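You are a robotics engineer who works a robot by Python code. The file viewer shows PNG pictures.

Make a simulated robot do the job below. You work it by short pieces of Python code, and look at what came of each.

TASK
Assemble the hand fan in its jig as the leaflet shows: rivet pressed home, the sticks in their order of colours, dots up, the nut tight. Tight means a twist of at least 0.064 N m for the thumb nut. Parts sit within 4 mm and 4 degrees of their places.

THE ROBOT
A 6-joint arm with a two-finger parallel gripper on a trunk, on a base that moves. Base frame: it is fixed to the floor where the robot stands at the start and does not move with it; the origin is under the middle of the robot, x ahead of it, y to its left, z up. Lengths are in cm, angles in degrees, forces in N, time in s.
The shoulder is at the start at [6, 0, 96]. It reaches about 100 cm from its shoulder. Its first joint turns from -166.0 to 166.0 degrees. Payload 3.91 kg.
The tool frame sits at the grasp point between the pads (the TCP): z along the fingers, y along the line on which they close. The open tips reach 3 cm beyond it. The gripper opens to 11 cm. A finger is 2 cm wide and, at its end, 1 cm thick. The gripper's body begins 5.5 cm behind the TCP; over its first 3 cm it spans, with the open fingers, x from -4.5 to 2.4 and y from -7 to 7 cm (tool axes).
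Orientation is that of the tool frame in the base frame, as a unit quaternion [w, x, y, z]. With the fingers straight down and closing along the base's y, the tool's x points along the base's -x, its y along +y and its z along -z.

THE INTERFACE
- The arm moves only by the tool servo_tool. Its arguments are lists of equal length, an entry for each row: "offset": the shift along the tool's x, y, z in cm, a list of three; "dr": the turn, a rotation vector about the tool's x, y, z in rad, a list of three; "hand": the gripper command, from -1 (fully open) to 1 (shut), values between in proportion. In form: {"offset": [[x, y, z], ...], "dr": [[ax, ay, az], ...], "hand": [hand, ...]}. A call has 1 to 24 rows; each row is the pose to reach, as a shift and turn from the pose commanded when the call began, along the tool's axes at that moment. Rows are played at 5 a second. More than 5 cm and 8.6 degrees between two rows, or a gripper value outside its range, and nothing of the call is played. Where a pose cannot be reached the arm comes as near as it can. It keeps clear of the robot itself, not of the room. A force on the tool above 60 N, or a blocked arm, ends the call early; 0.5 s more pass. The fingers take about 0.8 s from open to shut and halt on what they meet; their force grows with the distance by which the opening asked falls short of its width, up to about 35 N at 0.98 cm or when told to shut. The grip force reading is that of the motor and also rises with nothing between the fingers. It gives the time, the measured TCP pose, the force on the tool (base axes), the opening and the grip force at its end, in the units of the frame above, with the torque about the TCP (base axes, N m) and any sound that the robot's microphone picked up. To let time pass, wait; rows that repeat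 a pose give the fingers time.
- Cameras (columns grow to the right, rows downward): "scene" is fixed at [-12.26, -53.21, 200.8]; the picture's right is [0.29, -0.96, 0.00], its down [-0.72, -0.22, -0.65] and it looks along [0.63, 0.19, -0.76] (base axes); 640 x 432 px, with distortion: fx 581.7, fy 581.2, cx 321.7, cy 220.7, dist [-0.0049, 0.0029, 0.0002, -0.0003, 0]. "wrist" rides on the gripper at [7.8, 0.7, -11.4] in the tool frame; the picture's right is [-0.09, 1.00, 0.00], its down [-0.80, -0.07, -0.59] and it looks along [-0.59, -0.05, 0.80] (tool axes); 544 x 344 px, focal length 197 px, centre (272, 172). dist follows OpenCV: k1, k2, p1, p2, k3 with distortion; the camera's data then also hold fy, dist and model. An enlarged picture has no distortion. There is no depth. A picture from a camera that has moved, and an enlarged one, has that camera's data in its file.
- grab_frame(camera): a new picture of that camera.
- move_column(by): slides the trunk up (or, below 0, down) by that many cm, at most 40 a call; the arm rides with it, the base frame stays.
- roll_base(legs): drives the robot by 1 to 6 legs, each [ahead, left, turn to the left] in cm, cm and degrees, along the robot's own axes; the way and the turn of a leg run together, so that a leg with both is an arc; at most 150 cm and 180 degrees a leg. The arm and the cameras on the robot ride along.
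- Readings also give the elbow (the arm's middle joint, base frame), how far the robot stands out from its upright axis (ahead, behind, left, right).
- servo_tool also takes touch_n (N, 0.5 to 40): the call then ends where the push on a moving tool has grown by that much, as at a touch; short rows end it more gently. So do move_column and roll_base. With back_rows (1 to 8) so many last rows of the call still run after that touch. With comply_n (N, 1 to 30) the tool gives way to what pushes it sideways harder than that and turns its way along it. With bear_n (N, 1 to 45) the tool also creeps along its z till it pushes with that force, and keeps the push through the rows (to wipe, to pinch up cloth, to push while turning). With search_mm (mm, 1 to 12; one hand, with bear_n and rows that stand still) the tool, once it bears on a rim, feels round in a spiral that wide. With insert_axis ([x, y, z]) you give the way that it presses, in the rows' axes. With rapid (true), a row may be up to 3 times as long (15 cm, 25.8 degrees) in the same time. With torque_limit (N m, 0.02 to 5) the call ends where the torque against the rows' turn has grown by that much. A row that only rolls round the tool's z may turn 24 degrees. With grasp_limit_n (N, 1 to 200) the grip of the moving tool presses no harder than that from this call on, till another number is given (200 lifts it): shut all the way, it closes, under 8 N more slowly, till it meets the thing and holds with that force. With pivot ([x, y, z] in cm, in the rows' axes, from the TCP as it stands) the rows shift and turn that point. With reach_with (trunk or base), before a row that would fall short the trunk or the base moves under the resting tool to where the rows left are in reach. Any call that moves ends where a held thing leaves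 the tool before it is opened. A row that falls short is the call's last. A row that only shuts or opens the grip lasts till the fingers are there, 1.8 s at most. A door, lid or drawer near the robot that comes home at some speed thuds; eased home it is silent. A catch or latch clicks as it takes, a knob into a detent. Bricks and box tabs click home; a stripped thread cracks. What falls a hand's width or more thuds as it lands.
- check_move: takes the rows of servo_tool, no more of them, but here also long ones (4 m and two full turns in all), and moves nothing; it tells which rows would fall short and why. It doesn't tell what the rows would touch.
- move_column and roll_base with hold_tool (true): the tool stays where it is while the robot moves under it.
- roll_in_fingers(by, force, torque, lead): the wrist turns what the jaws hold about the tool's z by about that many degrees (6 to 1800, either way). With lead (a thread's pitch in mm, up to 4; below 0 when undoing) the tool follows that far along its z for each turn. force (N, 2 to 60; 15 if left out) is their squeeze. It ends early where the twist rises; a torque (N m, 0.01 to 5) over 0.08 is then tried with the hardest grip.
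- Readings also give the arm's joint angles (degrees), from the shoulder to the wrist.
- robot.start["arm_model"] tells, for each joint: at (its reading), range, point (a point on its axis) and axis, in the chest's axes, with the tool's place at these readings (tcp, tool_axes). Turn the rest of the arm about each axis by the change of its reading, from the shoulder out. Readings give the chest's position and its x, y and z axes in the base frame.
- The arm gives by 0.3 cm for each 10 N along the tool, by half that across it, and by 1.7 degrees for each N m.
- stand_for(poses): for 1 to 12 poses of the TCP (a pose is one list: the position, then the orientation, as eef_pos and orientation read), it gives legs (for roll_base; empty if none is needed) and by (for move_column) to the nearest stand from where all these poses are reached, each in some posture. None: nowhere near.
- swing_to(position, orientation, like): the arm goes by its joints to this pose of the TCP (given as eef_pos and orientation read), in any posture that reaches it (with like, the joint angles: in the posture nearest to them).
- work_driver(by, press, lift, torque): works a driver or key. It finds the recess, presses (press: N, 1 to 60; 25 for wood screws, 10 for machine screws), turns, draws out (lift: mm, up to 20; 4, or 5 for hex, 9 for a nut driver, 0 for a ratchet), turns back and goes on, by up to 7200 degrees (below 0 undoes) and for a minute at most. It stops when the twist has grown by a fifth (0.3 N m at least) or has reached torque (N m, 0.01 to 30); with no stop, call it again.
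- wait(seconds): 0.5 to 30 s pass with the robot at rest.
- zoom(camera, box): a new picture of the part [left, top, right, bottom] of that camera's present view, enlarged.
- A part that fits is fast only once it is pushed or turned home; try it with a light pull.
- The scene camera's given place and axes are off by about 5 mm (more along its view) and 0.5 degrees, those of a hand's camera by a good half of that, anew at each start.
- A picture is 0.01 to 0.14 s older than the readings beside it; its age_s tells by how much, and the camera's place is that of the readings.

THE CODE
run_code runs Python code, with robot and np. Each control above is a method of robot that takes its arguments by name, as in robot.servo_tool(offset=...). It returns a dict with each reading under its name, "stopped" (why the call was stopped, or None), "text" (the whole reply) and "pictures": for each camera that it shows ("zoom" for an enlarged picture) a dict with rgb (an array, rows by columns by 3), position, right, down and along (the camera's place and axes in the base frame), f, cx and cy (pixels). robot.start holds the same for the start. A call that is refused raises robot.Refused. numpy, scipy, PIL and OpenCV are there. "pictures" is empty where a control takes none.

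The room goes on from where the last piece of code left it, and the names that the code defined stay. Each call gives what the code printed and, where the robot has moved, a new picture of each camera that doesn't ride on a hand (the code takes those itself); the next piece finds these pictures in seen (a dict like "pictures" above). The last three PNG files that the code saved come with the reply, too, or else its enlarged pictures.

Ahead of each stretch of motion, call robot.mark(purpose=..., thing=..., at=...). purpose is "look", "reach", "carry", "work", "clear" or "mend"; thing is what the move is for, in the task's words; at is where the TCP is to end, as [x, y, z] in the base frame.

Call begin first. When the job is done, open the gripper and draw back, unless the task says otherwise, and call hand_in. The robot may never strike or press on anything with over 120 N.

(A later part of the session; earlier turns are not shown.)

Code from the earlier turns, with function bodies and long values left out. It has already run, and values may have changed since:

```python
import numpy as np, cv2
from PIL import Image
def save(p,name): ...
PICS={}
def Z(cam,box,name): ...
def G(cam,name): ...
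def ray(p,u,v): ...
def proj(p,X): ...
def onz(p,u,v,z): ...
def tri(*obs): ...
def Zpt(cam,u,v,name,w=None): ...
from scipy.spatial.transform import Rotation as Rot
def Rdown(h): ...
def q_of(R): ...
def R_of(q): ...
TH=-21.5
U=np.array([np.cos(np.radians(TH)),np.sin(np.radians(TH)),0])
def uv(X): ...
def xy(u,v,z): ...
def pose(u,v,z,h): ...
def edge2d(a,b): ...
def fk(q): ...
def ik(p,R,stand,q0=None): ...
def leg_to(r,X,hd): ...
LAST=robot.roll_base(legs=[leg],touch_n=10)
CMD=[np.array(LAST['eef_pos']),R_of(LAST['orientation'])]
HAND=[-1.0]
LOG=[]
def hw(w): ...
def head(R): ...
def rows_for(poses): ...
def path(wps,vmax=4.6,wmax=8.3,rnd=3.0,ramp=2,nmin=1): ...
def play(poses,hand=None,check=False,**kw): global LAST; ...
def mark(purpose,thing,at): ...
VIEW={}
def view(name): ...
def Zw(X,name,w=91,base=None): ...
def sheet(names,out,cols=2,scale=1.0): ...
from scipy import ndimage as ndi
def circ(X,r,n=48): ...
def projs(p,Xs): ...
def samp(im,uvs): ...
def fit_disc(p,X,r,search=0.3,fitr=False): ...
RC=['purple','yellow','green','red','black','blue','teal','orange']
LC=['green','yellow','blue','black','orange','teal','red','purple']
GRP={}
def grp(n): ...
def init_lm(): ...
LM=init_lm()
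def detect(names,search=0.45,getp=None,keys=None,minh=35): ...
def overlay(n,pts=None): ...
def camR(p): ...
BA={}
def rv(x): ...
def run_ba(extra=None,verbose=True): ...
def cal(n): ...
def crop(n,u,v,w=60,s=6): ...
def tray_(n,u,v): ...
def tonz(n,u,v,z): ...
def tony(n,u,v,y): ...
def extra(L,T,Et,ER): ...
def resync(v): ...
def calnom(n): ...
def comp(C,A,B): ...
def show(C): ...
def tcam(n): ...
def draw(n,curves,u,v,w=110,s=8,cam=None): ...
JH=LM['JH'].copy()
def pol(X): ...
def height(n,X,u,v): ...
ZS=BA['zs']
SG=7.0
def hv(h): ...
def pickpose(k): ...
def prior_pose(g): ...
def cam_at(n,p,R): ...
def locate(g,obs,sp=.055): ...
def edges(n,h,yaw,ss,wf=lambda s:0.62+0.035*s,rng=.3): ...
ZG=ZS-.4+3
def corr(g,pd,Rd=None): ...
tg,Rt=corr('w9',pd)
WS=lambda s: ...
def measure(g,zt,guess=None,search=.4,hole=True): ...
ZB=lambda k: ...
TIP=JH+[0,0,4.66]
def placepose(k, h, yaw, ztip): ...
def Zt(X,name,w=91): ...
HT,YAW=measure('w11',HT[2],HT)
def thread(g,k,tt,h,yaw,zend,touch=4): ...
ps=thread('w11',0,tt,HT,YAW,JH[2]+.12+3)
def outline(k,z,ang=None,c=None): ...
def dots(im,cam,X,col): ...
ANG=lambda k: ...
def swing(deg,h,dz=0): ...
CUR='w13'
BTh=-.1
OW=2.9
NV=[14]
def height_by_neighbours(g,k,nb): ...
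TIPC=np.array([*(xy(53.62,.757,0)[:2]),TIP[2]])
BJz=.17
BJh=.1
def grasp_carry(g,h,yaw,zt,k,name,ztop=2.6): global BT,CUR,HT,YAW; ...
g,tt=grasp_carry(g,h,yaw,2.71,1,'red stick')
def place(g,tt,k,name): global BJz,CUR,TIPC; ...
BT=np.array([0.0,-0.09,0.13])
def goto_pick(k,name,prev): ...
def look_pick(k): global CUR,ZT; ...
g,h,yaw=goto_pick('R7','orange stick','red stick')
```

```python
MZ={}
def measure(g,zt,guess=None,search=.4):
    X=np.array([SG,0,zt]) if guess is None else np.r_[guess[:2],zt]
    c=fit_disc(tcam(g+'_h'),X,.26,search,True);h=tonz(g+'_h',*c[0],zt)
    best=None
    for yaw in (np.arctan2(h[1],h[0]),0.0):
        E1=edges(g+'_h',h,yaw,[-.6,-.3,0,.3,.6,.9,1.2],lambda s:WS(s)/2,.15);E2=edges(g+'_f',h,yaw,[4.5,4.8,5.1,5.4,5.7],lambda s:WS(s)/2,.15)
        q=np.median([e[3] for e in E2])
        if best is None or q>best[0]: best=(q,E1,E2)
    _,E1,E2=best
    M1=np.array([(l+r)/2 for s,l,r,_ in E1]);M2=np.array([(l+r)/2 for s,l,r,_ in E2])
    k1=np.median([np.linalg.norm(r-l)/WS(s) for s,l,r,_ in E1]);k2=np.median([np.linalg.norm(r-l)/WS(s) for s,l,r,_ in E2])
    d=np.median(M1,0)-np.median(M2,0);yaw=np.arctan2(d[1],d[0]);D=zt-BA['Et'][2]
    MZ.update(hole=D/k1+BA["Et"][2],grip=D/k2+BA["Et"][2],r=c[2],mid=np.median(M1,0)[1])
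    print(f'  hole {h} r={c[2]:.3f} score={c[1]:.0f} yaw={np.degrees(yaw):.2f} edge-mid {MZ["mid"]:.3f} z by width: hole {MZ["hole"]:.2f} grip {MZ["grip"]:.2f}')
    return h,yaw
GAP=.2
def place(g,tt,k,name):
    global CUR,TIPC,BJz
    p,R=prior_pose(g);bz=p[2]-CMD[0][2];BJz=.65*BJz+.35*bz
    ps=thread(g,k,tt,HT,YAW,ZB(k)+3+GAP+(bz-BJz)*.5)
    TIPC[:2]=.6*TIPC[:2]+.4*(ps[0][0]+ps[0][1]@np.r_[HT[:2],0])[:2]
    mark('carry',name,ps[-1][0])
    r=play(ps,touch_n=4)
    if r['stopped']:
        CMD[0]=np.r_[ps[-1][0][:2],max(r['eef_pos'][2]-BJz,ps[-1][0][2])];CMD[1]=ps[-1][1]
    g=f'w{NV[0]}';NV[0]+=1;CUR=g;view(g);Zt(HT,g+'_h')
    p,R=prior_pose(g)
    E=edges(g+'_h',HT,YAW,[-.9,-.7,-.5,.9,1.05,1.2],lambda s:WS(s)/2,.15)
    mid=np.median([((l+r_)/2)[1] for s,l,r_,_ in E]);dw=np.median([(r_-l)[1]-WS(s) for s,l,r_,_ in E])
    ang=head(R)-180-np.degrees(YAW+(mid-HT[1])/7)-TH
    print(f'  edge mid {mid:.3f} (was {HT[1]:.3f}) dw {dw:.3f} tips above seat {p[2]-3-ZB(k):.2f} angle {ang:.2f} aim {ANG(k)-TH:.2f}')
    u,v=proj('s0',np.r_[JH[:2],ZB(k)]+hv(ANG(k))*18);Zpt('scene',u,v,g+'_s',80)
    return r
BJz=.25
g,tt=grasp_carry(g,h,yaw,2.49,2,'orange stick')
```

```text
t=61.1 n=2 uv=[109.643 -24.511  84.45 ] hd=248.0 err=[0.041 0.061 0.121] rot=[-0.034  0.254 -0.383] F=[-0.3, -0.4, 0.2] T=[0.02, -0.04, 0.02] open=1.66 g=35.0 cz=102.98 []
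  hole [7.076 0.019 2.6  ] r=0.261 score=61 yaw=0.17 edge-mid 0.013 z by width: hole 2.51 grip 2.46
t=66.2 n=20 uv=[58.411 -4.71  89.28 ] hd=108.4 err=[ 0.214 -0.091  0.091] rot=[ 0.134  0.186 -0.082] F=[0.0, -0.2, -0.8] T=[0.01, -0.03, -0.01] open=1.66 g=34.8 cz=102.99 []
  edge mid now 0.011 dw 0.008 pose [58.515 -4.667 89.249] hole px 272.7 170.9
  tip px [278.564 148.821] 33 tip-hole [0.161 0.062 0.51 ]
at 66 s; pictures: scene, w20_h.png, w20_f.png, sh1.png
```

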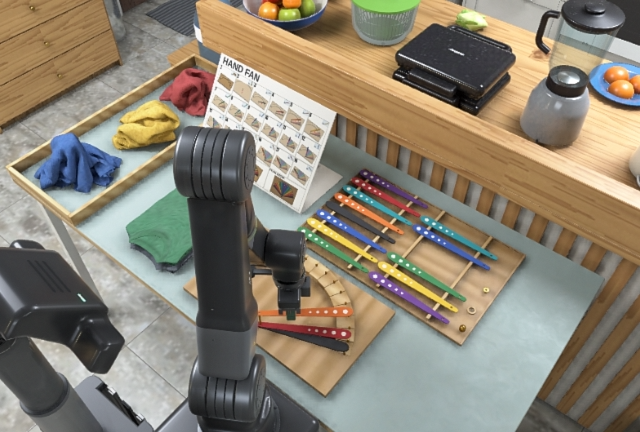

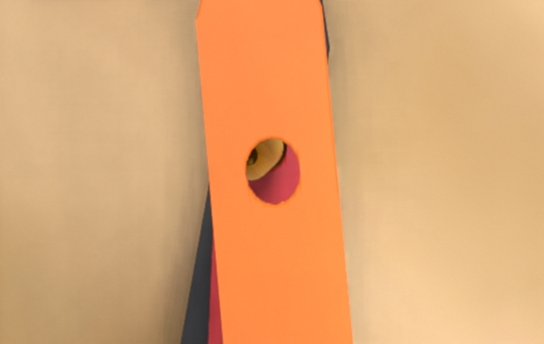

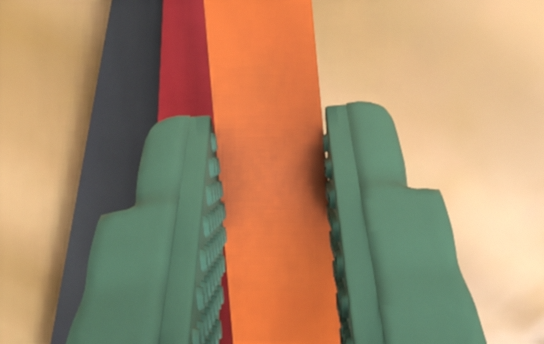

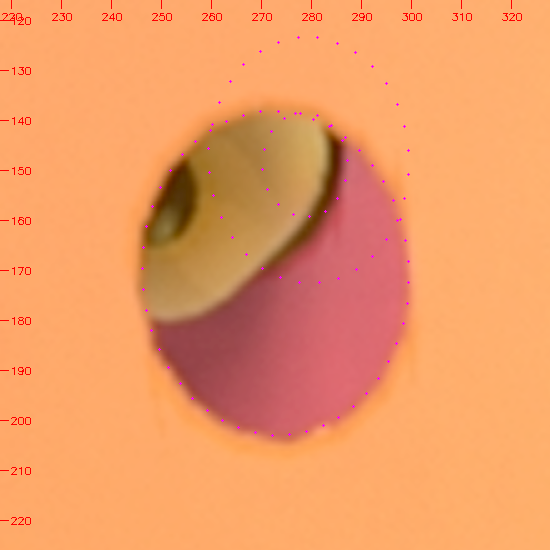

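```python
def tipat(g,u,v):
    p,R=prior_pose(g);tt=tonz(g+'_h',u,v,p[2]-TIP[2]);print('  tip-hole',tt-HT);return tt
def thread(g,k,tt,h,yaw,zend):
    p,R=prior_pose(g)
    Rd=Rdown(ANG(k)+180+np.degrees(yaw));tipw=p+R@tt
    pd=tipw-Rd@np.r_[h[:2],0]+(Rd@[0,0,1]-[0,0,-1])*0
    Rc=Rd@R.T@CMD[1];base=CMD[0]+np.r_[(pd-p)[:2],0];D=p[2]-zend
    print('  corr',(pd-p)[:2],np.degrees(Rot.from_matrix(Rd@R.T).as_rotvec()),'down',round(D,2))
    gap=p[2]-2.8-TIP[2]
    zs=[max(gap-.3,0.03),gap-.05,gap+.3]
    while zs[-1]<D-.95: zs.append(zs[-1]+.49)
    rem=D-zs[-1]
    zs+=([zs[-1]+rem*.5,zs[-1]+rem*.83,D] if rem>.5 else [zs[-1]+rem*.65,D])
    return [(base-[0,0,z],Rc) for z in zs]
tt=tipat(g,248.7,155.3)
r=place(g,tt,2,'orange stick')
```

```text
tip-hole [ 0.134 -0.242  0.51 ]
  corr [-0.274  0.059] [-0.078 -0.281  0.117] down 3.92
t=68.7 n=11 uv=[57.942 -4.83  85.4  ] hd=108.4 err=[ 0.007 -0.091  0.133] rot=[-0.096 -0.158 -0.2  ] F=[0.3, 0.4, 0.9] T=[0.0, -0.01, 0.0] open=1.66 g=35.0 cz=102.99 ['heard: pop']
  edge mid 0.003 (was 0.019) dw 0.030 tips above seat 0.18 angle -50.08 aim -50.10
at 69 s; pictures: scene, w21.png, w21_h.png, w21_s.png
```

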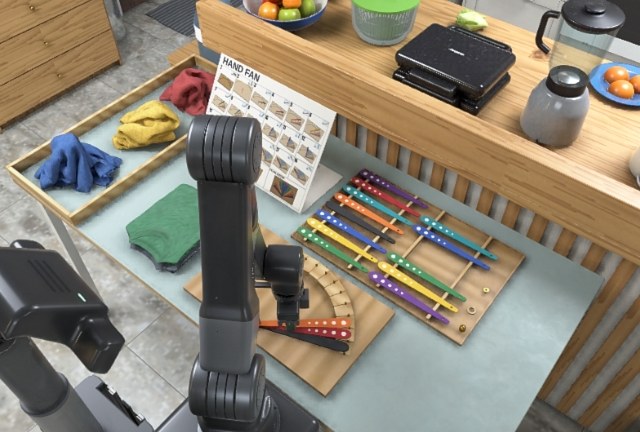

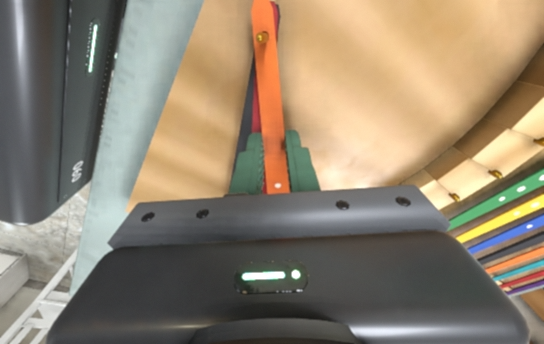

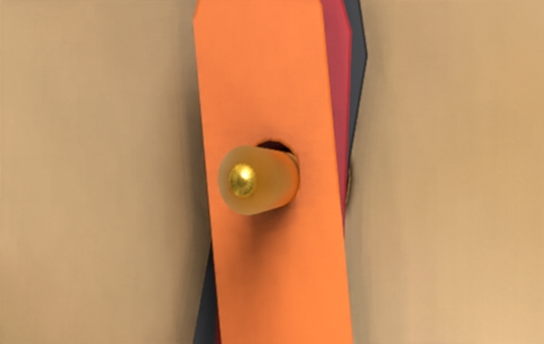

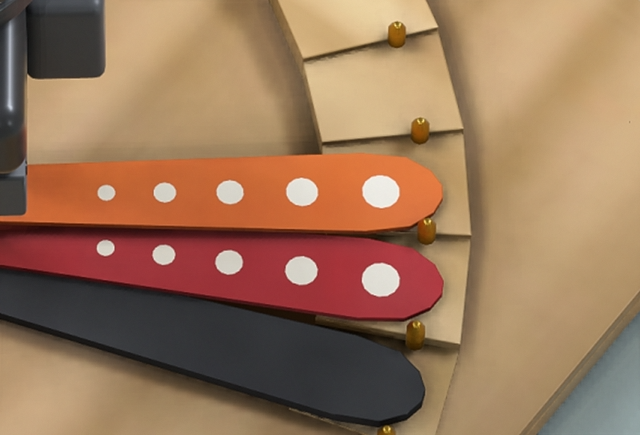

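```python
p,R=prior_pose('w21');print('hole at',uv(p+R@HT))
c=cal('w21_s');print('orange dot',pol(onz(c,380.5,191.5,ZB(2)+.2)),'red dot',pol(onz(c,381,279.5,ZB(1)+.2)))
mark('clear','orange stick',CMD[0])
play([(CMD[0],CMD[1])],hand=hw(2.9))
RP=xy(53.65,.77,0)
tg=np.r_[RP[:2],ZB(3)+3+.7-.15]
mark('mend','rivet',tg)
ps=path([(CMD[0]+[0,0,1.3],CMD[1]),(tg+[0,0,.5]+(CMD[0]-tg)*[.2,.2,0],CMD[1]),(tg,CMD[1])],vmax=2.0,rnd=1)
play(ps,hand=np.linspace(hw(2.9),hw(1.8),len(ps)),touch_n=4)
g=CUR='w22';NV[0]=23;view(g);Zt([0,0,2.5],g+'_h');Z('scene',[290,280,380,361],'s22')
```

```text
hole at [53.481  0.696 82.729]
Traceback (most recent call last):
  File "code57", line 3, in <module>
    c=cal('w21_s');print('orange dot',pol(onz(c,380.5,191.5,ZB(2)+.2)),'red dot',pol(onz(c,381,279.5,ZB(1)+.2)))
  File "code27", line 64, in cal
    p=dict(PICS[n]);c,R=BA['C'][grp(n)];p.update(position=c,right=R[:,0],down=R[:,1],along=R[:,2]);return p
                        ~~~~~~~^^^^^^^^
KeyError: 'w21'
at 69 s; pictures: none, as the robot has not moved
```

```python
def grp(n):
    if n in GRP: return GRP[n]
    if n in('wa','wb','wc'): return 'w0'
    if n.endswith('_s'): return 'S'
    if n[0]=='w': return n.split('_')[0]
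    return 'S'
c=cal('w21_s');print('orange dot',pol(onz(c,380.5,191.5,ZB(2)+.2)),'red dot',pol(onz(c,381,279.5,ZB(1)+.2)))
mark('clear','orange stick',CMD[0])
play([(CMD[0],CMD[1])],hand=hw(2.9))
RP=xy(53.65,.77,0)
tg=np.r_[RP[:2],ZB(3)+3+.7-.15]
mark('mend','rivet',tg)
ps=path([(CMD[0]+[0,0,1.3],CMD[1]),(tg+[0,0,.5]+(CMD[0]-tg)*[.2,.2,0],CMD[1]),(tg,CMD[1])],vmax=2.0,rnd=1)
play(ps,hand=np.linspace(hw(2.9),hw(1.8),len(ps)))
g=CUR='w22';NV[0]=23;view(g);Zt([0,0,2.0],g+'_h');Z('scene',[290,280,380,361],'s22')
```

```text
orange dot [ 19.409 -50.736  82.389] red dot [ 19.528 -58.939  82.189]
t=69.5 n=1 uv=[57.892 -4.839 85.37 ] hd=108.4 err=[-0.043 -0.081  0.103] rot=[-0.096 -0.158 -0.2  ] F=[-0.2, 0.1, 0.3] T=[-0.01, -0.02, 0.02] open=2.87 g=0.1 cz=102.99 ['mean force: [0.14, -0.23, -0.01]']
t=72.0 n=7 uv=[53.565  0.743 86.02 ] hd=108.4 err=[-0.089  0.006  0.081] rot=[-0.029 -0.065 -0.2  ] F=[0.9, -0.2, 0.6] T=[-0.02, -0.03, -0.04] open=1.84 g=0.0 cz=102.99 []
at 72 s; pictures: scene, w22.png, w22_h.png, s22.png
```

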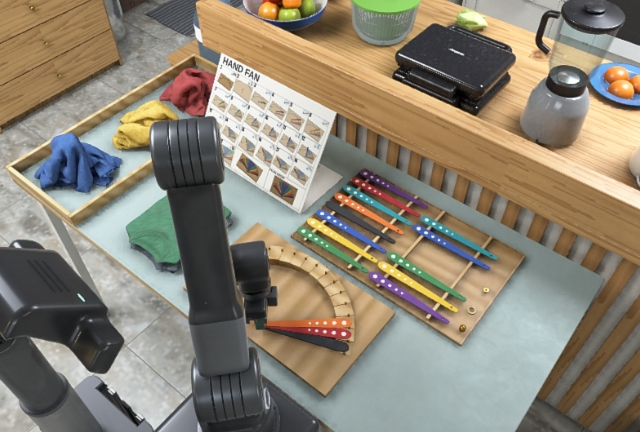

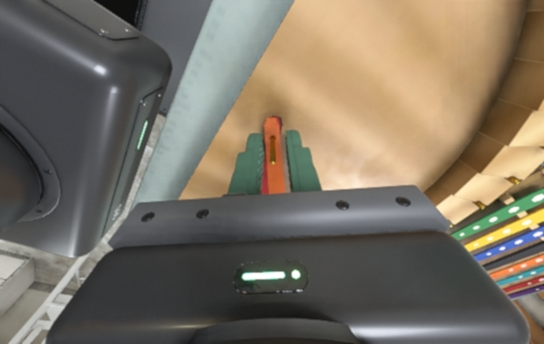

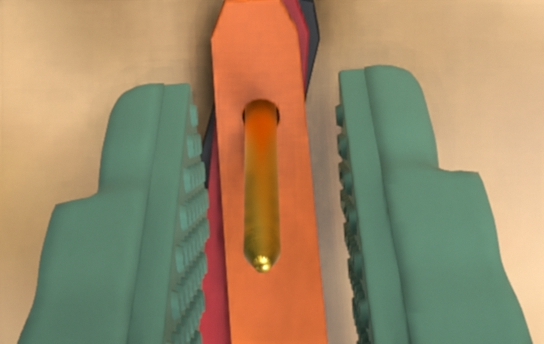

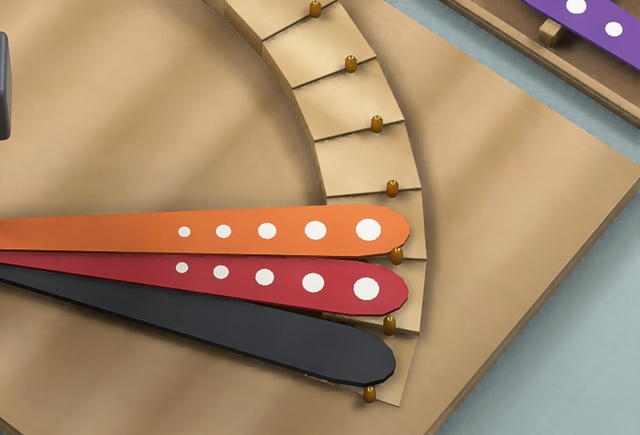

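```python
p,R=prior_pose('w22');print(uv(p))
zt=p[2]-ZB(3)
hc=tonz('w22_h',261,118.5,zt);print('hole',hc,uv(p+R@hc))
for dz in(0,.1,.2): t_=tonz('w22_h',262,264,p[2]-TIP[2]-dz);print('tip',dz,t_,uv(p+R@t_))
E=edges('w22_h',hc,0,[-.9,-.7,-.5,-.3,0,.3],lambda s:WS(s)/2,.12);print([((r_-l)[1]/WS(s)).round(3) for s,l,r_,_ in E],[((r_+l)[1]/2).round(3) for s,l,r_,_ in E])
Z('scene',[322,303,368,334],'s22b')
Image.fromarray(draw('w22_h',[circ(hc,.26),np.array([[hc[0],hc[1],z] for z in np.arange(zt,zt-3.76,-.25)])],262,140,290,3)).save('sh1.png')
```

```text
[53.635  0.758 85.986]
hole [-0.022 -0.115  3.596] [53.582  0.664 82.389]
tip 0 [ 0.039 -0.111 -0.154] [53.523  0.717 86.138]
tip 0.1 [ 0.106 -0.105 -0.254] [53.484  0.772 86.238]
tip 0.2 [ 0.173 -0.1   -0.354] [53.445  0.827 86.338]
[np.float64(1.007), np.float64(1.003), np.float64(1.093), np.float64(1.01), np.float64(1.013), np.float64(1.013)] [np.float64(-0.111), np.float64(-0.113), np.float64(-0.063), np.float64(-0.117), np.float64(-0.119), np.float64(-0.123)]
at 72 s; pictures: s22b.png, sh1.png
```

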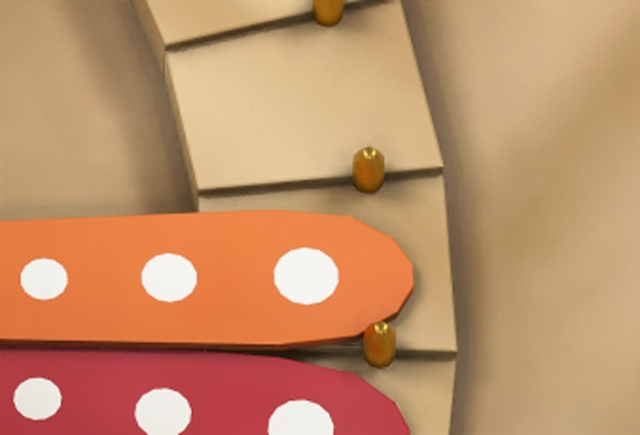

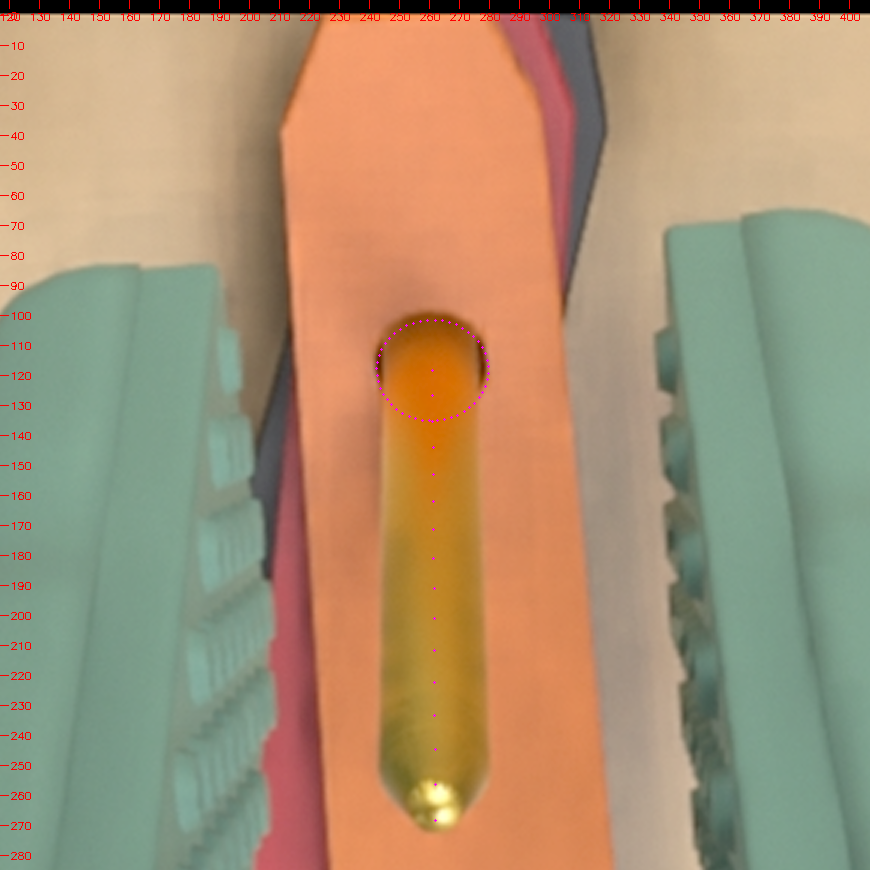

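```python
tg=CMD[0]+CMD[1]@np.array([0,-.1,0])
mark('mend','rivet',tg)
play([(tg,CMD[1])]*2,hand=[HAND[0],1.0])
p0,R0=CMD[0].copy(),CMD[1].copy()
ps=[(p0-[0,0,z],R0) for z in (.12,.24,.36,.48,.6,.72)]
mark('mend','rivet',p0-[0,0,.1])
r=play(ps,touch_n=15)
if r['stopped']: CMD[0]=np.r_[p0[:2],r['eef_pos'][2]-.08];CMD[1]=R0
g=CUR='w23';NV[0]=24;view(g);Zt([0,0,2.0],g+'_h')
```

```text
t=73.1 n=2 uv=[53.604  0.726 86.01 ] hd=108.4 err=[0.036 0.008 0.071] rot=[-0.122  0.002 -0.2  ] F=[1.5, -0.3, 0.2] T=[0.03, -0.02, 0.01] open=0.33 g=35.3 cz=102.99 ['heard: snap']
STOP/soft: time_s: 74.7
eef_pos: [50.16, -18.97, 86.01]
orientation: [0.001, 0.583, 0.812, 0.0]
force: [-1.7, 2.1, 0.3]
ft_torque: [0.05, 0.04, 0.01]
opening: 0.33
grip_force: 35.1
joint angles: [-47.7, 31.2, 0.0, 131.7, -0.4, 17.1, 98.5]
elbow: [42.09, -15.71, 142.53]
joints allow a turn about the tool's z of: [70.0, -270.0]
trunk travel left (down, up): [-44.6, 9.4]
robot x, y, heading: [20.19, -21.62, -20.9]
stands out: [32.7, 28.0, 28.0, 28.0]
chest position: [20.17, -21.56, 102.98]
chest axes: [[0.9329, -0.3602, 0.0], [0.3602, 0.9329, -0.0008], [0.0003, 0.0008, 1.0]]
stopped in row 5: the force on the tool changed by as much as was asked; the commanded pose now lies on the row's line, as far along as the tool got
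t=74.7 n=6 uv=[53.622  0.734 86.01 ] hd=108.6 err=[0. 0. 0.] rot=[0.011 0.188 0.053] F=[-1.7, 2.1, 0.3] T=[0.05, 0.04, 0.01] open=0.33 g=35.1 cz=102.98 ["stopped in row 5: the force on the tool changed by as much as was asked; the commanded pose now lies on the row's line, as far along as the tool got"]
at 75 s; pictures: scene, w23.png, w23_h.png
```

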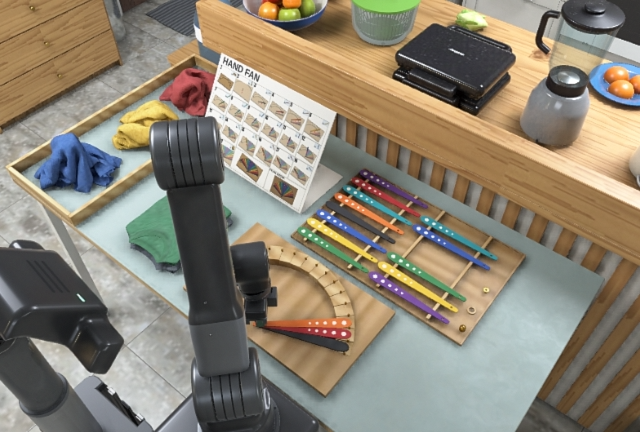

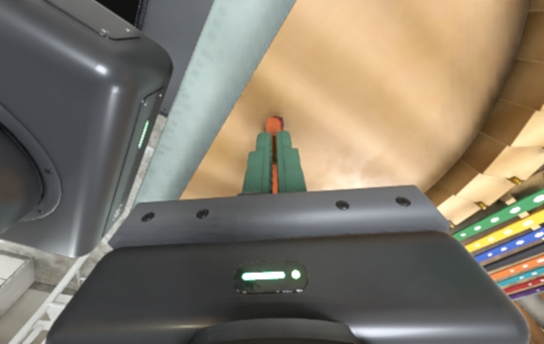

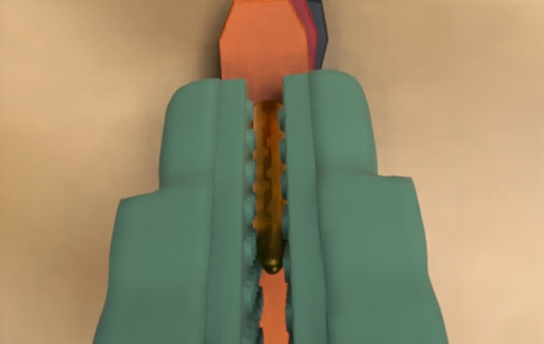

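```python
mark('mend','rivet',CMD[0]+[0,0,.12])
r=play([(CMD[0]+[0,0,.12],CMD[1])]*3)
```

```text
t=75.3 n=3 uv=[53.613  0.73  86.01 ] hd=108.6 err=[ 0.046  0.008 -0.04 ] rot=[-0.056  0.095  0.053] F=[0.6, 2.2, 0.3] T=[0.06, -0.02, 0.03] open=0.33 g=35.0 cz=103.15 ['mean force: [0.3, 3.11, -0.13]']
at 75 s; pictures: scene
```

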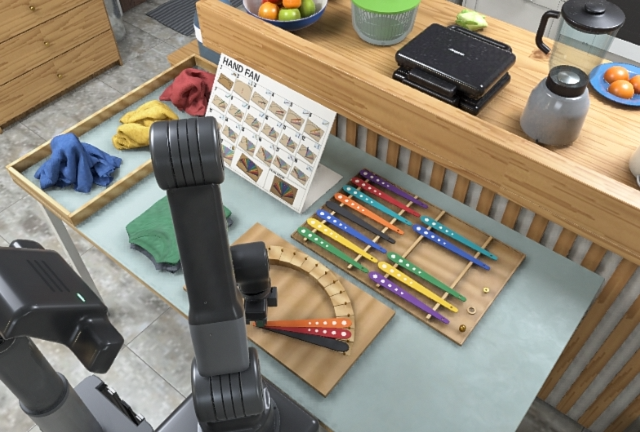

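```python
mark('mend','rivet',CMD[0]+[0,0,.15])
r=play([(CMD[0]+[0,0,.15],CMD[1])]*3)
```

```text
t=76.0 n=3 uv=[53.613  0.73  86.01 ] hd=108.6 err=[ 0.046  0.008 -0.19 ] rot=[-0.056  0.095 -0.04 ] F=[1.1, 2.2, -3.2] T=[0.09, 0.02, 0.02] open=0.33 g=34.9 cz=103.15 ['mean force: [0.09, 2.91, -3.42]']
at 76 s; pictures: scene
```

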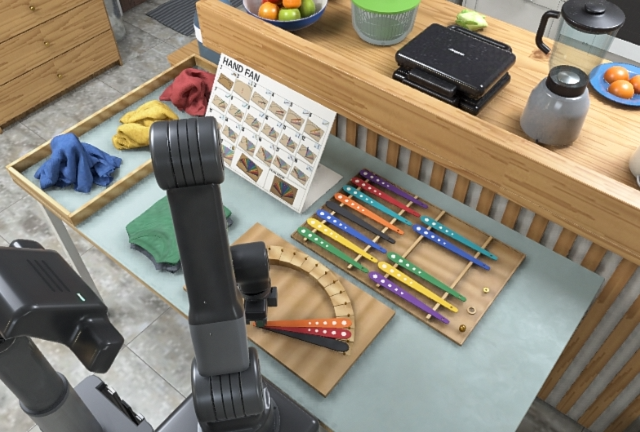

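```python
def Z(cam,box,name):
    r=robot.zoom(camera=cam,box=[int(b) for b in box]); p=r['pictures']['zoom']; PICS[name]=p; return p
def G(cam,name):
    r=robot.grab_frame(camera=cam); p=r['pictures'][cam]; PICS[name]=p; return p
def newview():
    global CUR
    g=f'w{NV[0]}';NV[0]+=1;CUR=g;view(g);return g
def heard(r): return [l for l in r['text'].split('\n') if l.startswith('heard')]
def goto_pick(k,name,prev,lift=4):
    pp,Rp=pickpose(k);pp[2]=ZG
    tg=pp-BT;Rt=rv([0,0,np.radians(-BTh)])@Rp
    up=CMD[0].copy();up[2]=max(up[2]+lift,90.0)
    far=uv(tg)[0]>104
    ps=path([(up,CMD[1]),(tg+[0,0,4.0 if far else 5.0]-(.8*U if far else 0),Rt),(tg,Rt)],rnd=3)
    if len(ps)>24: ps=path([(up,CMD[1]),(tg+[0,0,4.0 if far else 5.0]-(.8*U if far else 0),Rt),(tg,Rt)],rnd=3,ramp=1)
    off,dr=rows_for(ps);c=robot.check_move(offset=off,dr=dr,hand=[hw(OW)]*len(ps))['text']
    assert 'every row is in reach' in c,c
    mark('clear',prev,CMD[0])
    r=play([(CMD[0],CMD[1])],hand=hw(OW));assert not heard(r)
    mark('reach',name,tg)
    r=play(ps);assert not heard(r) and not r['stopped']
    return look_pick(k)
def find_tip(g):
    p,R=prior_pose(g);zt=p[2]-TIP[2];cam=tcam(g+'_h');im=np.asarray(PICS[g+'_h']['rgb']).astype(float)
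    im=ndi.gaussian_filter(im,(.6,.6,0));best=[]
    a=np.linspace(0,2*np.pi,40,endpoint=False);e=np.c_[np.cos(a),np.sin(a),0*a]
    hc=proj(cam,HT);ax=np.column_stack([proj(cam,HT+[.01,0,0])-hc,proj(cam,HT+[0,.01,0])-hc])/.01;iax=np.linalg.inv(ax)
    def sc(x,y):
        s=0
        for r_,dz,w in((.092,.03,1.),(.205,.3,.8)):
            c=np.array([x,y,zt+dz]);A=projs(cam,c+e*(r_-.014));B=projs(cam,c+e*(r_+.014))
            ok=np.linalg.norm((B-hc)@iax.T,axis=1)<.235
            ok&=np.linalg.norm((A-hc)@iax.T,axis=1)<.235
            d=np.linalg.norm(samp(im,A)-samp(im,B),axis=1);s+=w*(np.minimum(d,45)*ok).sum()/40
        return s
    for x in np.arange(-.3,.301,.012):
        for y in np.arange(-.3,.301,.012): best.append((sc(HT[0]+x,HT[1]+y),x,y))
    s,x,y=max(best)
    s,x,y=max((sc(HT[0]+x+i,HT[1]+y+j),x+i,y+j) for i in np.arange(-.012,.013,.004) for j in np.arange(-.012,.013,.004))
    tt=np.array([HT[0]+x,HT[1]+y,zt]);print(f'  tip-hole {tt-HT} score {s:.0f} tip world {uv(p+R@tt)}')
    return tt,draw(g+'_h',[circ(HT,.26),circ(tt+[0,0,.03],.092,16),circ(tt+[0,0,.3],.205,32)],*hc,110,4)
def grasp_carry(g,h,yaw,k,name,ztop=2.6):
    global HT,YAW
    zt=.4*ZT+.6*((MZ['hole']+MZ['grip'])/2+(.09 if ztop>2.5 else -.03))
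    ymid=MZ['mid']-np.tan(yaw)*h[0]
    assert abs(ymid)<.45 and abs(zt-ztop)<.4 and abs(yaw)<.02
    d=np.array([0,ymid,zt-ztop]);tg=CMD[0]+CMD[1]@d
    mark('reach',name,tg)
    play([(tg,CMD[1])]*2,hand=[HAND[0],1.0])
    assert 1.5<LAST['opening']<1.9
    g=newview();Zt([h[0],0,ztop],g+'_h');Zt([0,0,2.6],g+'_f',110)
    HT,YAW=measure(g,ztop,np.array([h[0],0,ztop]))
    Ra=Rdown(ANG(k)+180+np.degrees(YAW)-BJh);pa=TIPC-Ra@np.r_[HT[:2],0];pa[2]=TIP[2]+2.8+.65-BJz
    far=uv(CMD[0])[0]>104
    w1=CMD[0]+[0,0,6]-(1.5 if not far else 3)*U
    ps=path([(w1,CMD[1]),(pa+[0,0,3.2],Ra),(pa+[0,0,1.2],Ra)],rnd=3,ramp=1)+[(pa+[0,0,z],Ra) for z in(.6,.2,0)]
    assert len(ps)<=24,len(ps)
    mark('carry',name,pa)
    r=play(ps);assert not r['stopped']
    return look_tip()
def look_tip():
    g=newview();Zt(HT,g+'_h')
    E=edges(g+'_h',HT,YAW,[-.9,-.7,.7,.9,1.2],lambda s:WS(s)/2,.15)
    print('  edge mid now',np.median([((l+r)/2)[1] for s,l,r,_ in E]).round(3),'dw',np.median([(r-l)[1]-WS(s) for s,l,r,_ in E]).round(3))
    tt,im=find_tip(g)
    sheet([im,np.asarray(PICS[g]['rgb'])],'sh1.png')
    return g,tt
BJh=-.05
g,h,yaw=goto_pick('R1','yellow stick','rivet',lift=6.5)
g,tt=grasp_carry(g,h,yaw,3,'yellow stick')
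```

```text
t=77.3 n=1 uv=[53.605  0.695 86.04 ] hd=108.6 err=[ 0.026 -0.022 -0.16 ] rot=[-0.149  0.162 -0.04 ] F=[0.1, 0.2, 0.9] T=[0.0, 0.0, 0.0] open=2.93 g=0.1 cz=103.15 ['mean force: [0.54, 0.29, 0.63]']
t=82.6 n=21 uv=[ 85.604 -24.576  84.29 ] hd=248.1 err=[-0.071 -0.052  0.071] rot=[-0.159  0.03  -0.224] F=[0.4, 0.0, 0.0] T=[-0.02, 0.03, 0.04] open=2.93 g=0.0 cz=103.01 []
  zt by readings 2.581 bias [-0.07  -0.125  0.111]
  hole [ 6.933 -0.052  2.581] r=0.267 score=79 yaw=-0.17 edge-mid -0.050 z by width: hole 2.42 grip 2.41
t=83.5 n=2 uv=[ 85.637 -24.606  84.33 ] hd=248.4 err=[-0.079 -0.081  0.044] rot=[-0.064  0.095  0.03 ] F=[0.0, -0.2, 0.5] T=[-0.03, 0.0, -0.01] open=1.65 g=34.8 cz=103.01 []
  hole [6.986 0.018 2.6  ] r=0.268 score=75 yaw=0.19 edge-mid 0.018 z by width: hole 2.46 grip 2.43
t=88.2 n=21 uv=[58.881 -3.966 89.53 ] hd=117.8 err=[ 0.038 -0.113  0.124] rot=[ 0.196 -0.119  0.196] F=[0.0, 0.5, -0.4] T=[-0.02, 0.0, 0.02] open=1.65 g=35.1 cz=103.05 []
  edge mid now 0.016 dw 0.016
  tip-hole [0.072 0.068 0.818] score 29 tip world [53.555  0.77  86.152]
at 88 s; pictures: scene, sh1.png
```

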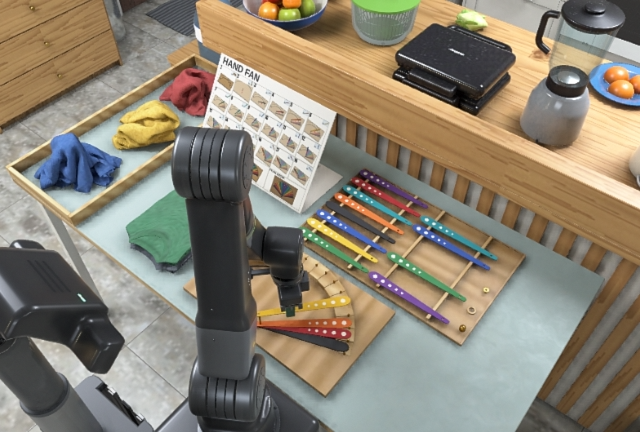

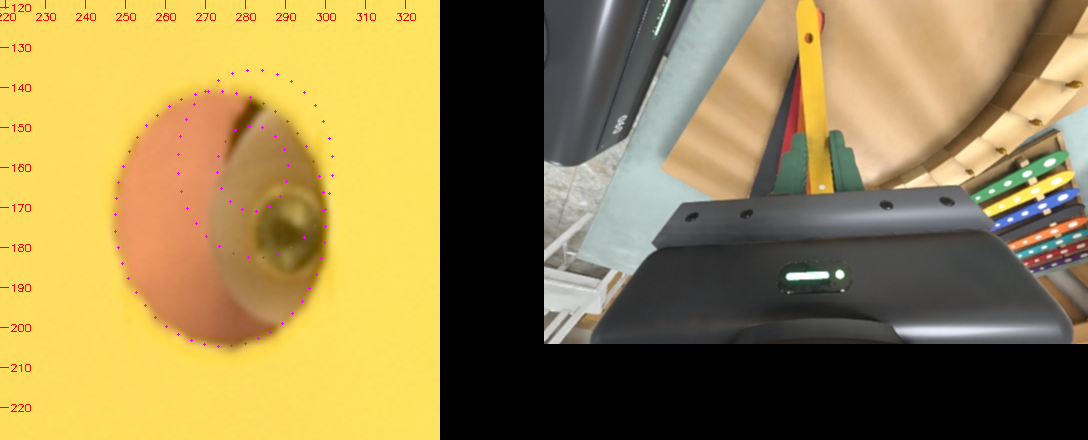

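```python
def find_tip(g,HTx=None,show=True):
    H_=HT if HTx is None else HTx
    p,R=prior_pose(g);zt=p[2]-TIP[2];cam=tcam(g+'_h');im=np.asarray(PICS[g+'_h']['rgb']).astype(float)
    hc=proj(cam,H_);ax=np.column_stack([proj(cam,H_+[.01,0,0])-hc,proj(cam,H_+[0,.01,0])-hc])/.01;iax=np.linalg.inv(ax)
    yy,xx=np.mgrid[int(hc[1])-45:int(hc[1])+46,int(hc[0])-45:int(hc[0])+46];P=np.c_[xx.ravel(),yy.ravel()].astype(float)
    ok=np.linalg.norm((P-hc)@iax.T,axis=1)<.235;P=P[ok];C=im[P[:,1].astype(int),P[:,0].astype(int)];lum=C[:,0]*.6+C[:,1]*.4
    D=np.c_[(P[:,0]-cam['cx'])/cam['f'],(P[:,1]-cam['cy'])/cam['f'],np.ones(len(P))]@BA['ER'].T
    X=BA['Et'][:2]+D[:,:2]*((zt+.03-BA['Et'][2])/D[:,2:])
    def sc(c):
        d=np.linalg.norm(X-c,axis=1);a=d<.085;b=(d>.105)&(d<.17)
        if a.sum()<60 or b.sum()<150: return -1e3
        return (np.percentile(lum[b],25)-np.median(lum[a])-.5*lum[b].std())*min(1,a.sum()/150)
    s,x,y=max((sc(H_[:2]+[x,y]),x,y) for x in np.arange(-.28,.281,.012) for y in np.arange(-.28,.281,.012))
    # refine on the cap's rim
    imb=ndi.gaussian_filter(im,(.6,.6,0));a=np.linspace(0,2*np.pi,40,endpoint=False);e=np.c_[np.cos(a),np.sin(a),0*a]
    def sc2(x,y):
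        s=0
        for r_,dz in((.09,.03),(.208,.3)):
            c=np.array([H_[0]+x,H_[1]+y,zt+dz]);A=projs(cam,c+e*(r_-.014));B=projs(cam,c+e*(r_+.014))
            k=(np.linalg.norm((B-hc)@iax.T,axis=1)<.235)
            d=np.linalg.norm(samp(imb,A)-samp(imb,B),axis=1);s+=(np.minimum(d,50)*k).sum()/40
        return s
    s2,x,y=max((sc2(x+i,y+j),x+i,y+j) for i in np.arange(-.03,.031,.005) for j in np.arange(-.03,.031,.005))
    tt=np.array([H_[0]+x,H_[1]+y,zt]);print(f'  tip-hole {tt-H_} px {proj(cam,tt+[0,0,.03]).round(1)} score {s:.0f} {s2:.0f} tip world {uv(p+R@tt)}')
    return tt,draw(g+'_h',[circ(H_,.26),circ(tt+[0,0,.03],.09,16),circ(tt+[0,0,.3],.208,32)],*hc,86,4)
for gg,hh in(('w11',[6.971,.024,2.435]),('w16',[7.003,.024,2.6]),('w20',[7.076,.019,2.6])): find_tip(gg,np.array(hh))
tt,_=find_tip(g)
def aligned(g,tt,k,yawfix=True):
    """commanded pose that puts the hole over the tip and the stick at its angle (no tilt change)"""
    p,R=prior_pose(g)
    dh=((ANG(k)+180+np.degrees(YAW))-head(R)+180)%360-180
    if not yawfix or abs(dh)<.15: dh=0
    Q=rv([0,0,np.radians(dh)]);d=(p+R@tt)-(p+Q@R@HT);d[2]=0
    print('  shift',d[:2],'turn',round(dh,2))
    return CMD[0]+d,Q@CMD[1],p[2]-2.8-TIP[2]
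def lineup(g,tt,k,name,left=.25):
    global TIPC,BJz,BJh
    p,R=prior_pose(g);BJz=.7*BJz+.3*(p[2]-CMD[0][2])
    b,Rc,gap=aligned(g,tt,k);dz=max(gap-left,0)
    mark('carry',name,b-[0,0,dz])
    play([(b-[0,0,dz*.6],Rc),(b-[0,0,dz],Rc)])
    return look_tip()
assert np.linalg.norm(proj(tcam(g+'_h'),tt)-[291,175.5])<3
g,tt=lineup(g,tt,3,'yellow stick')
```

```text
tip-hole [-0.29   0.047  1.251] px [284.6 199. ] score 11 19 tip world [53.853  0.545 86.139]
  tip-hole [-0.093  0.027  0.859] px [279.9 177.4] score 23 58 tip world [53.632  0.721 86.179]
  tip-hole [ 0.135 -0.232  0.51 ] px [249.8 155. ] score 30 29 tip world [53.705  0.722 86.161]
  tip-hole [-0.078  0.142  0.818] px [290.2 176.8] score 31 33 tip world [53.717  0.728 86.152]
  shift [ 0.133 -0.016] turn -0.27
t=89.5 n=2 uv=[59.02  -3.911 89.09 ] hd=117.3 err=[ 0.055 -0.097  0.052] rot=[ 0.     0.    -0.046] F=[0.3, -1.1, 0.2] T=[-0.01, 0.01, -0.01] open=1.65 g=34.8 cz=103.05 []
  edge mid now 0.016 dw 0.02
  tip-hole [ 0.062 -0.073  0.376] px [266.9 164.6] score 17 52 tip world [53.695  0.782 86.137]
at 90 s; pictures: scene, sh1.png
```

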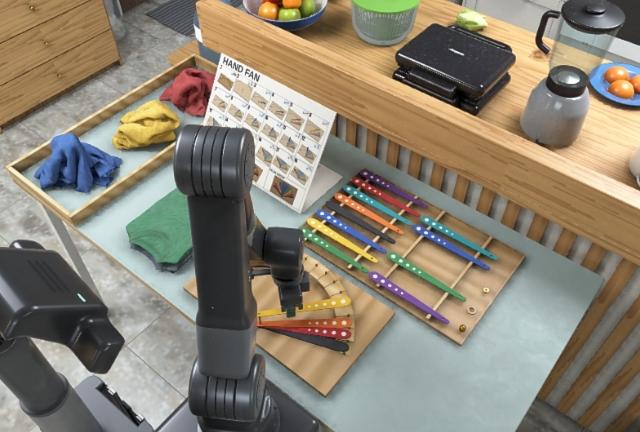

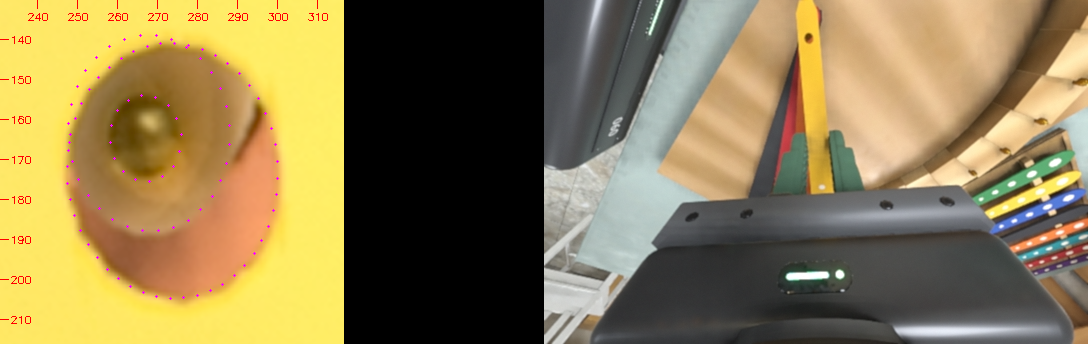

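```python
st=uv(np.array([20.2,-21.63,0]));STAND=(st[0],st[1],-21.12,103.0)
for k,v in VIEW.items():
    if 'cmd' in v and k!='w4':
        q0=np.array(v['q']);q,e=ik(v['cmd'][0],v['cmd'][1],STAND,q0)
        p,R=prior_pose(k)
        print(k,uv(v['cmd'][0]).round(1),'q',q0[[0,1,3,4,5,6]],'dq',(q0-q)[[0,1,3,4,5,6]].round(2),'dp',uv(p-v['cmd'][0]).round(2),'dr',uv(np.degrees(Rot.from_matrix(R@v['cmd'][1].T).as_rotvec())).round(2))
```

```text
w5 [ 88.6 -35.6  85.6] q [  16.4   56.5   68.1    0.2   55.6 -106.2] dq [-0.03 -0.45  0.41  0.21  0.22 -0.16] dp [0.08 0.07 0.09] dr [0.19 0.22 0.23]
w6 [53.7  0.8 89.5] q [-48.3  23.9 130.3  -0.3  25.9 -41.1] dq [-0.8   0.36  0.21 -0.33 -0.49  1.05] dp [-0.13  0.22 -0.12] dr [-0.17 -0.07  0.09]
w7 [53.6  0.9 87.1] q [-48.   28.8 131.3  -0.4  20.  -41.4] dq [-0.18 -0.05  0.22 -0.01 -0.02  0.06] dp [-0.04 -0.1  -0.01] dr [-0.11  0.11  0.14]
w8 [53.5  0.9 86.2] q [-48.   30.6 131.3   0.   18.2 -41.8] dq [-0.03 -0.21 -0.17  0.44  0.52 -0.55] dp [-0.02 -0.03  0.03] dr [-0.04  0.2   0.15]
w9 [ 97.9 -24.6  86.8] q [  5.1  61.9  53.9   0.1  64.1 -94.4] dq [-0.01 -0.34  0.4   0.11 -0.18  0.09] dp [ 0.17 -0.1   0.07] dr [ 0.06 -0.06 -0.06]
w10 [ 97.8 -24.6  84.4] q [  5.1  63.7  54.6   0.1  61.7 -94.5] dq [-0.   -0.39  0.43  0.11 -0.06 -0.02] dp [-0.   -0.14  0.07] dr [ 0.07  0.01 -0.08]
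w11 [56.3 -5.6 89.6] q [-31.5  22.4 130.5   0.4  27.4  98.8] dq [ 0.12 -0.5  -0.07  0.38  0.86 -0.54] dp [ 0.14 -0.    0.19] dr [-0.13  0.33  0.11]
w12 [56.4 -5.7 84.7] q [-31.5  34.2 132.2   0.6  13.5  98.6] dq [-0.06 -0.19  0.11  0.83  0.3  -0.97] dp [-0.06  0.1   0.01] dr [0.07 0.42 0.22]
w13 [56.2 -5.7 84.5] q [-31.8  34.3 132.8  -1.   12.6 101.5] dq [-0.23 -0.41  0.31 -0.73  0.13  0.96] dp [-0.01  0.04  0.13] dr [-0.31 -0.04 -0.04]
w14 [ 93.6 -24.5  84.3] q [  5.3  59.2  64.7  -0.1  56.2 -94.7] dq [-0.08 -0.48  0.53 -0.09  0.04  0.16] dp [-0.05 -0.09  0.19] dr [-0.04  0.22 -0.09]
w15 [ 93.7 -24.5  84.2] q [  5.3  59.3  64.5  -0.1  56.4 -94.7] dq [-0.07 -0.61  0.62 -0.09  0.17  0.15] dp [-0.05 -0.02  0.19] dr [ 0.01  0.36 -0.06]
w16 [57.2 -5.3 89.3] q [-31.1  23.8 129.    0.8  27.4  89.8] dq [ 0.09 -0.66 -0.13  0.78  0.98 -0.76] dp [-0.04  0.02  0.33] dr [ 0.18  0.35 -0.02]
w17 [57.3 -5.3 84.9] q [-31.5  33.6 130.8  -0.3  15.3  91.1] dq [-0.2  -0.52  0.11  0.97  0.29 -0.69] dp [-0.08  0.12  0.14] dr [ 0.2   0.1  -0.09]
w18 [109.6 -24.6  84.2] q [  4.3  82.8  12.7   0.1  84.7 -93.5] dq [-0.08 -0.68  1.09  0.11 -0.24  0.36] dp [0.06 0.07 0.08] dr [ 0.08  0.32 -0.19]
w19 [109.6 -24.6  84.3] q [  4.2  82.3  13.7  -0.3  84.  -93.5] dq [-0.18 -1.15  2.22 -0.29 -1.08  0.36] dp [-0.02  0.02  0.1 ] dr [-0.2   0.09 -0.27]
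w20 [58.2 -4.7 89.2] q [-30.8  25.3 126.9   0.5  28.   80.7] dq [ 0.31 -0.13 -0.54  0.48  0.85 -0.8 ] dp [0.34 0.04 0.06] dr [-0.03  0.29 -0.02]
w21 [57.9 -4.7 85.3] q [-31.7  33.3 129.5  -0.9  17.   83. ] dq [-0.25 -0.26  0.26 -0.49  0.05  0.87] dp [0.09 0.01 0.1 ] dr [-0.14 -0.1  -0.12]
w22 [53.7  0.8 85.9] q [-47.9  31.1 131.8  -0.8  16.8  99. ] dq [-0.28 -0.36  0.2  -0.17  0.06  0.49] dp [-0.02 -0.01  0.05] dr [-0.08 -0.06 -0.06]
w23 [53.6  0.7 85.9] q [-47.7  31.2 131.7  -0.4  17.1  98.5] dq [-0.05 -0.25 -0.06  0.23  0.51 -0.05] dp [0.08 0.09 0.11] dr [-0.12  0.17  0.05]
w24 [ 85.7 -24.5  84.2] q [  6.1  52.2  81.2  -0.2  46.4 -95.2] dq [ 0.03 -0.46  0.45 -0.19 -0.21  0.35] dp [-0.02 -0.14  0.11] dr [-0.08 -0.03 -0.29]
w25 [ 85.7 -24.5  84.3] q [  6.1  52.3  81.1  -0.1  46.7 -95.5] dq [ 0.03 -0.31  0.41 -0.09 -0.02  0.05] dp [-0.06 -0.17  0.08] dr [-0.06  0.09 -0.  ]
w26 [58.8 -3.9 89.4] q [-31.9  25.1 126.2   0.3  28.6  72.7] dq [ 0.02 -0.53  0.19  0.28  0.22 -0.44] dp [ 0.05 -0.03  0.15] dr [0.12 0.04 0.22]
w27 [58.9 -3.8 89. ] q [-31.7  26.2 126.    0.3  27.7  73. ] dq [ 0.13 -0.24  0.06  0.28  0.07 -0.33] dp [0.1  0.02 0.08] dr [-0.02 -0.01 -0.06]
at 90 s; pictures: none, as the robot has not moved
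```

```python
LAST=robot.wait(seconds=1.0);print(LAST['eef_pos'],LAST['joint angles'])
g,tt=look_tip()
```

```text
[53.47, -25.28, 89.1] [-31.7, 26.2, 0.0, 126.1, 0.3, 27.7, 73.1]
  edge mid now 0.014 dw 0.016
  tip-hole [ 0.067 -0.073  0.381] px [266.9 163.9] score 15 47 tip world [53.688  0.782 86.137]
at 91 s; pictures: scene, sh1.png
```

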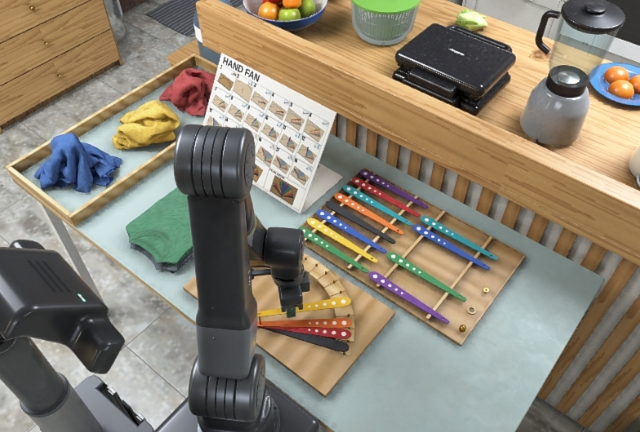

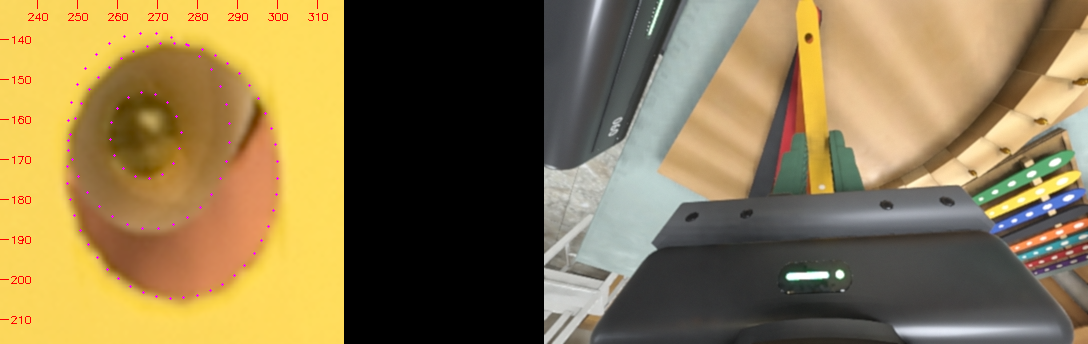

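```python
def tipC(g,u,v,cmd=None):
    p,R=prior_pose(g);tt=tonz(g+'_h',u,v,p[2]-TIP[2]-.03);c=cmd or VIEW[g]['cmd'];return uv(c[0]+c[1]@tt)[:2].round(3)
for g_,u,v,d in [('w11',282,173.5,'fast arrival'),('w13',248,206,'after swing'),('w16',280,177.4,'fast arrival'),('w17',259,203,'slow descent'),('w20',249.5,155,'fast arrival far'),('w26',290.5,176.5,'arrival + slow rows'),('w27',266.9,164.3,'after correction'),('w22',262,264,'move to post')]:
    print(g_,tipC(g_,u,v),d)
print('w12',tipC('w12',250.5,208,(LOG[13][1],Rdown(LOG[13][2]))) if False else '',[(l[0],uv(l[1]).round(3),round(l[2],2)) for l in LOG[9:15]])
print('w21 hole cmd',uv(VIEW['w21']['cmd'][0]+VIEW['w21']['cmd'][1]@np.array([7.076,.019,2.6])))
```

```text
w11 [53.657  0.772] fast arrival
w13 [53.571  0.71 ] after swing
w16 [53.692  0.695] fast arrival
w17 [53.687  0.659] slow descent
w20 [53.381  0.686] fast arrival far
w26 [53.684  0.772] arrival + slow rows
w27 [53.587  0.758] after correction
w22 [53.527  0.745] move to post
w12  [(27.0, array([ 97.763, -24.59 ,  84.37 ]), np.float64(248.27)), (27.8, array([ 97.763, -24.59 ,  84.37 ]), np.float64(248.27)), (33.4, array([56.255, -5.632, 89.639]), np.float64(91.15)), (36.7, array([56.406, -5.65 , 84.67 ]), np.float64(90.98)), (38.2, array([56.189, -5.724, 84.513]), np.float64(90.18)), (38.9, array([56.189, -5.724, 84.513]), np.float64(90.18))]
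w21 hole cmd [53.373  0.678 82.647]
at 91 s; pictures: none, as the robot has not moved
```

```python
def post_offset(g):
    # tip seen from above once threaded: bright cap
    p,R=prior_pose(g);zt=p[2]-TIP[2];cam=tcam(g+'_h')
    o=fit_disc(cam,np.r_[HT[:2],zt+.03],.09,.16);tt=tonz(g+'_h',*o[0],zt+.03)
    c=VIEW[g]['cmd'];print('  post-hole',(tt-HT)[:2],'tipC',uv(c[0]+c[1]@tt)[:2],'score',round(o[1]))
    return tt,draw(g+'_h',[circ(HT,.26),circ(tt,.09,16),circ(tt+[0,0,.27],.208,32)],*proj(cam,HT),114,3)
d=CMD[1]@np.r_[(tt-HT)[:2]*.5,0];b=CMD[0]+d;Rc=CMD[1]
ps=[(b-[0,0,z],Rc) for z in(.15,.4,.7,1.0,1.3)]
mark('carry','yellow stick',ps[-1][0])
r=play(ps,touch_n=3)
g=newview();Zt(HT,g+'_h');tt,im=post_offset(g);Image.fromarray(im).save('sh1.png')
```

```text
t=91.9 n=5 uv=[58.866 -3.875 87.87 ] hd=117.3 err=[-0.028 -0.02   0.132] rot=[ 0.     0.    -0.046] F=[-0.7, -0.4, 0.5] T=[0.02, 0.04, 0.06] open=1.65 g=35.5 cz=103.05 []
  post-hole [ 0.046 -0.065] tipC [53.556  0.744] score 32
at 92 s; pictures: scene, sh1.png
```

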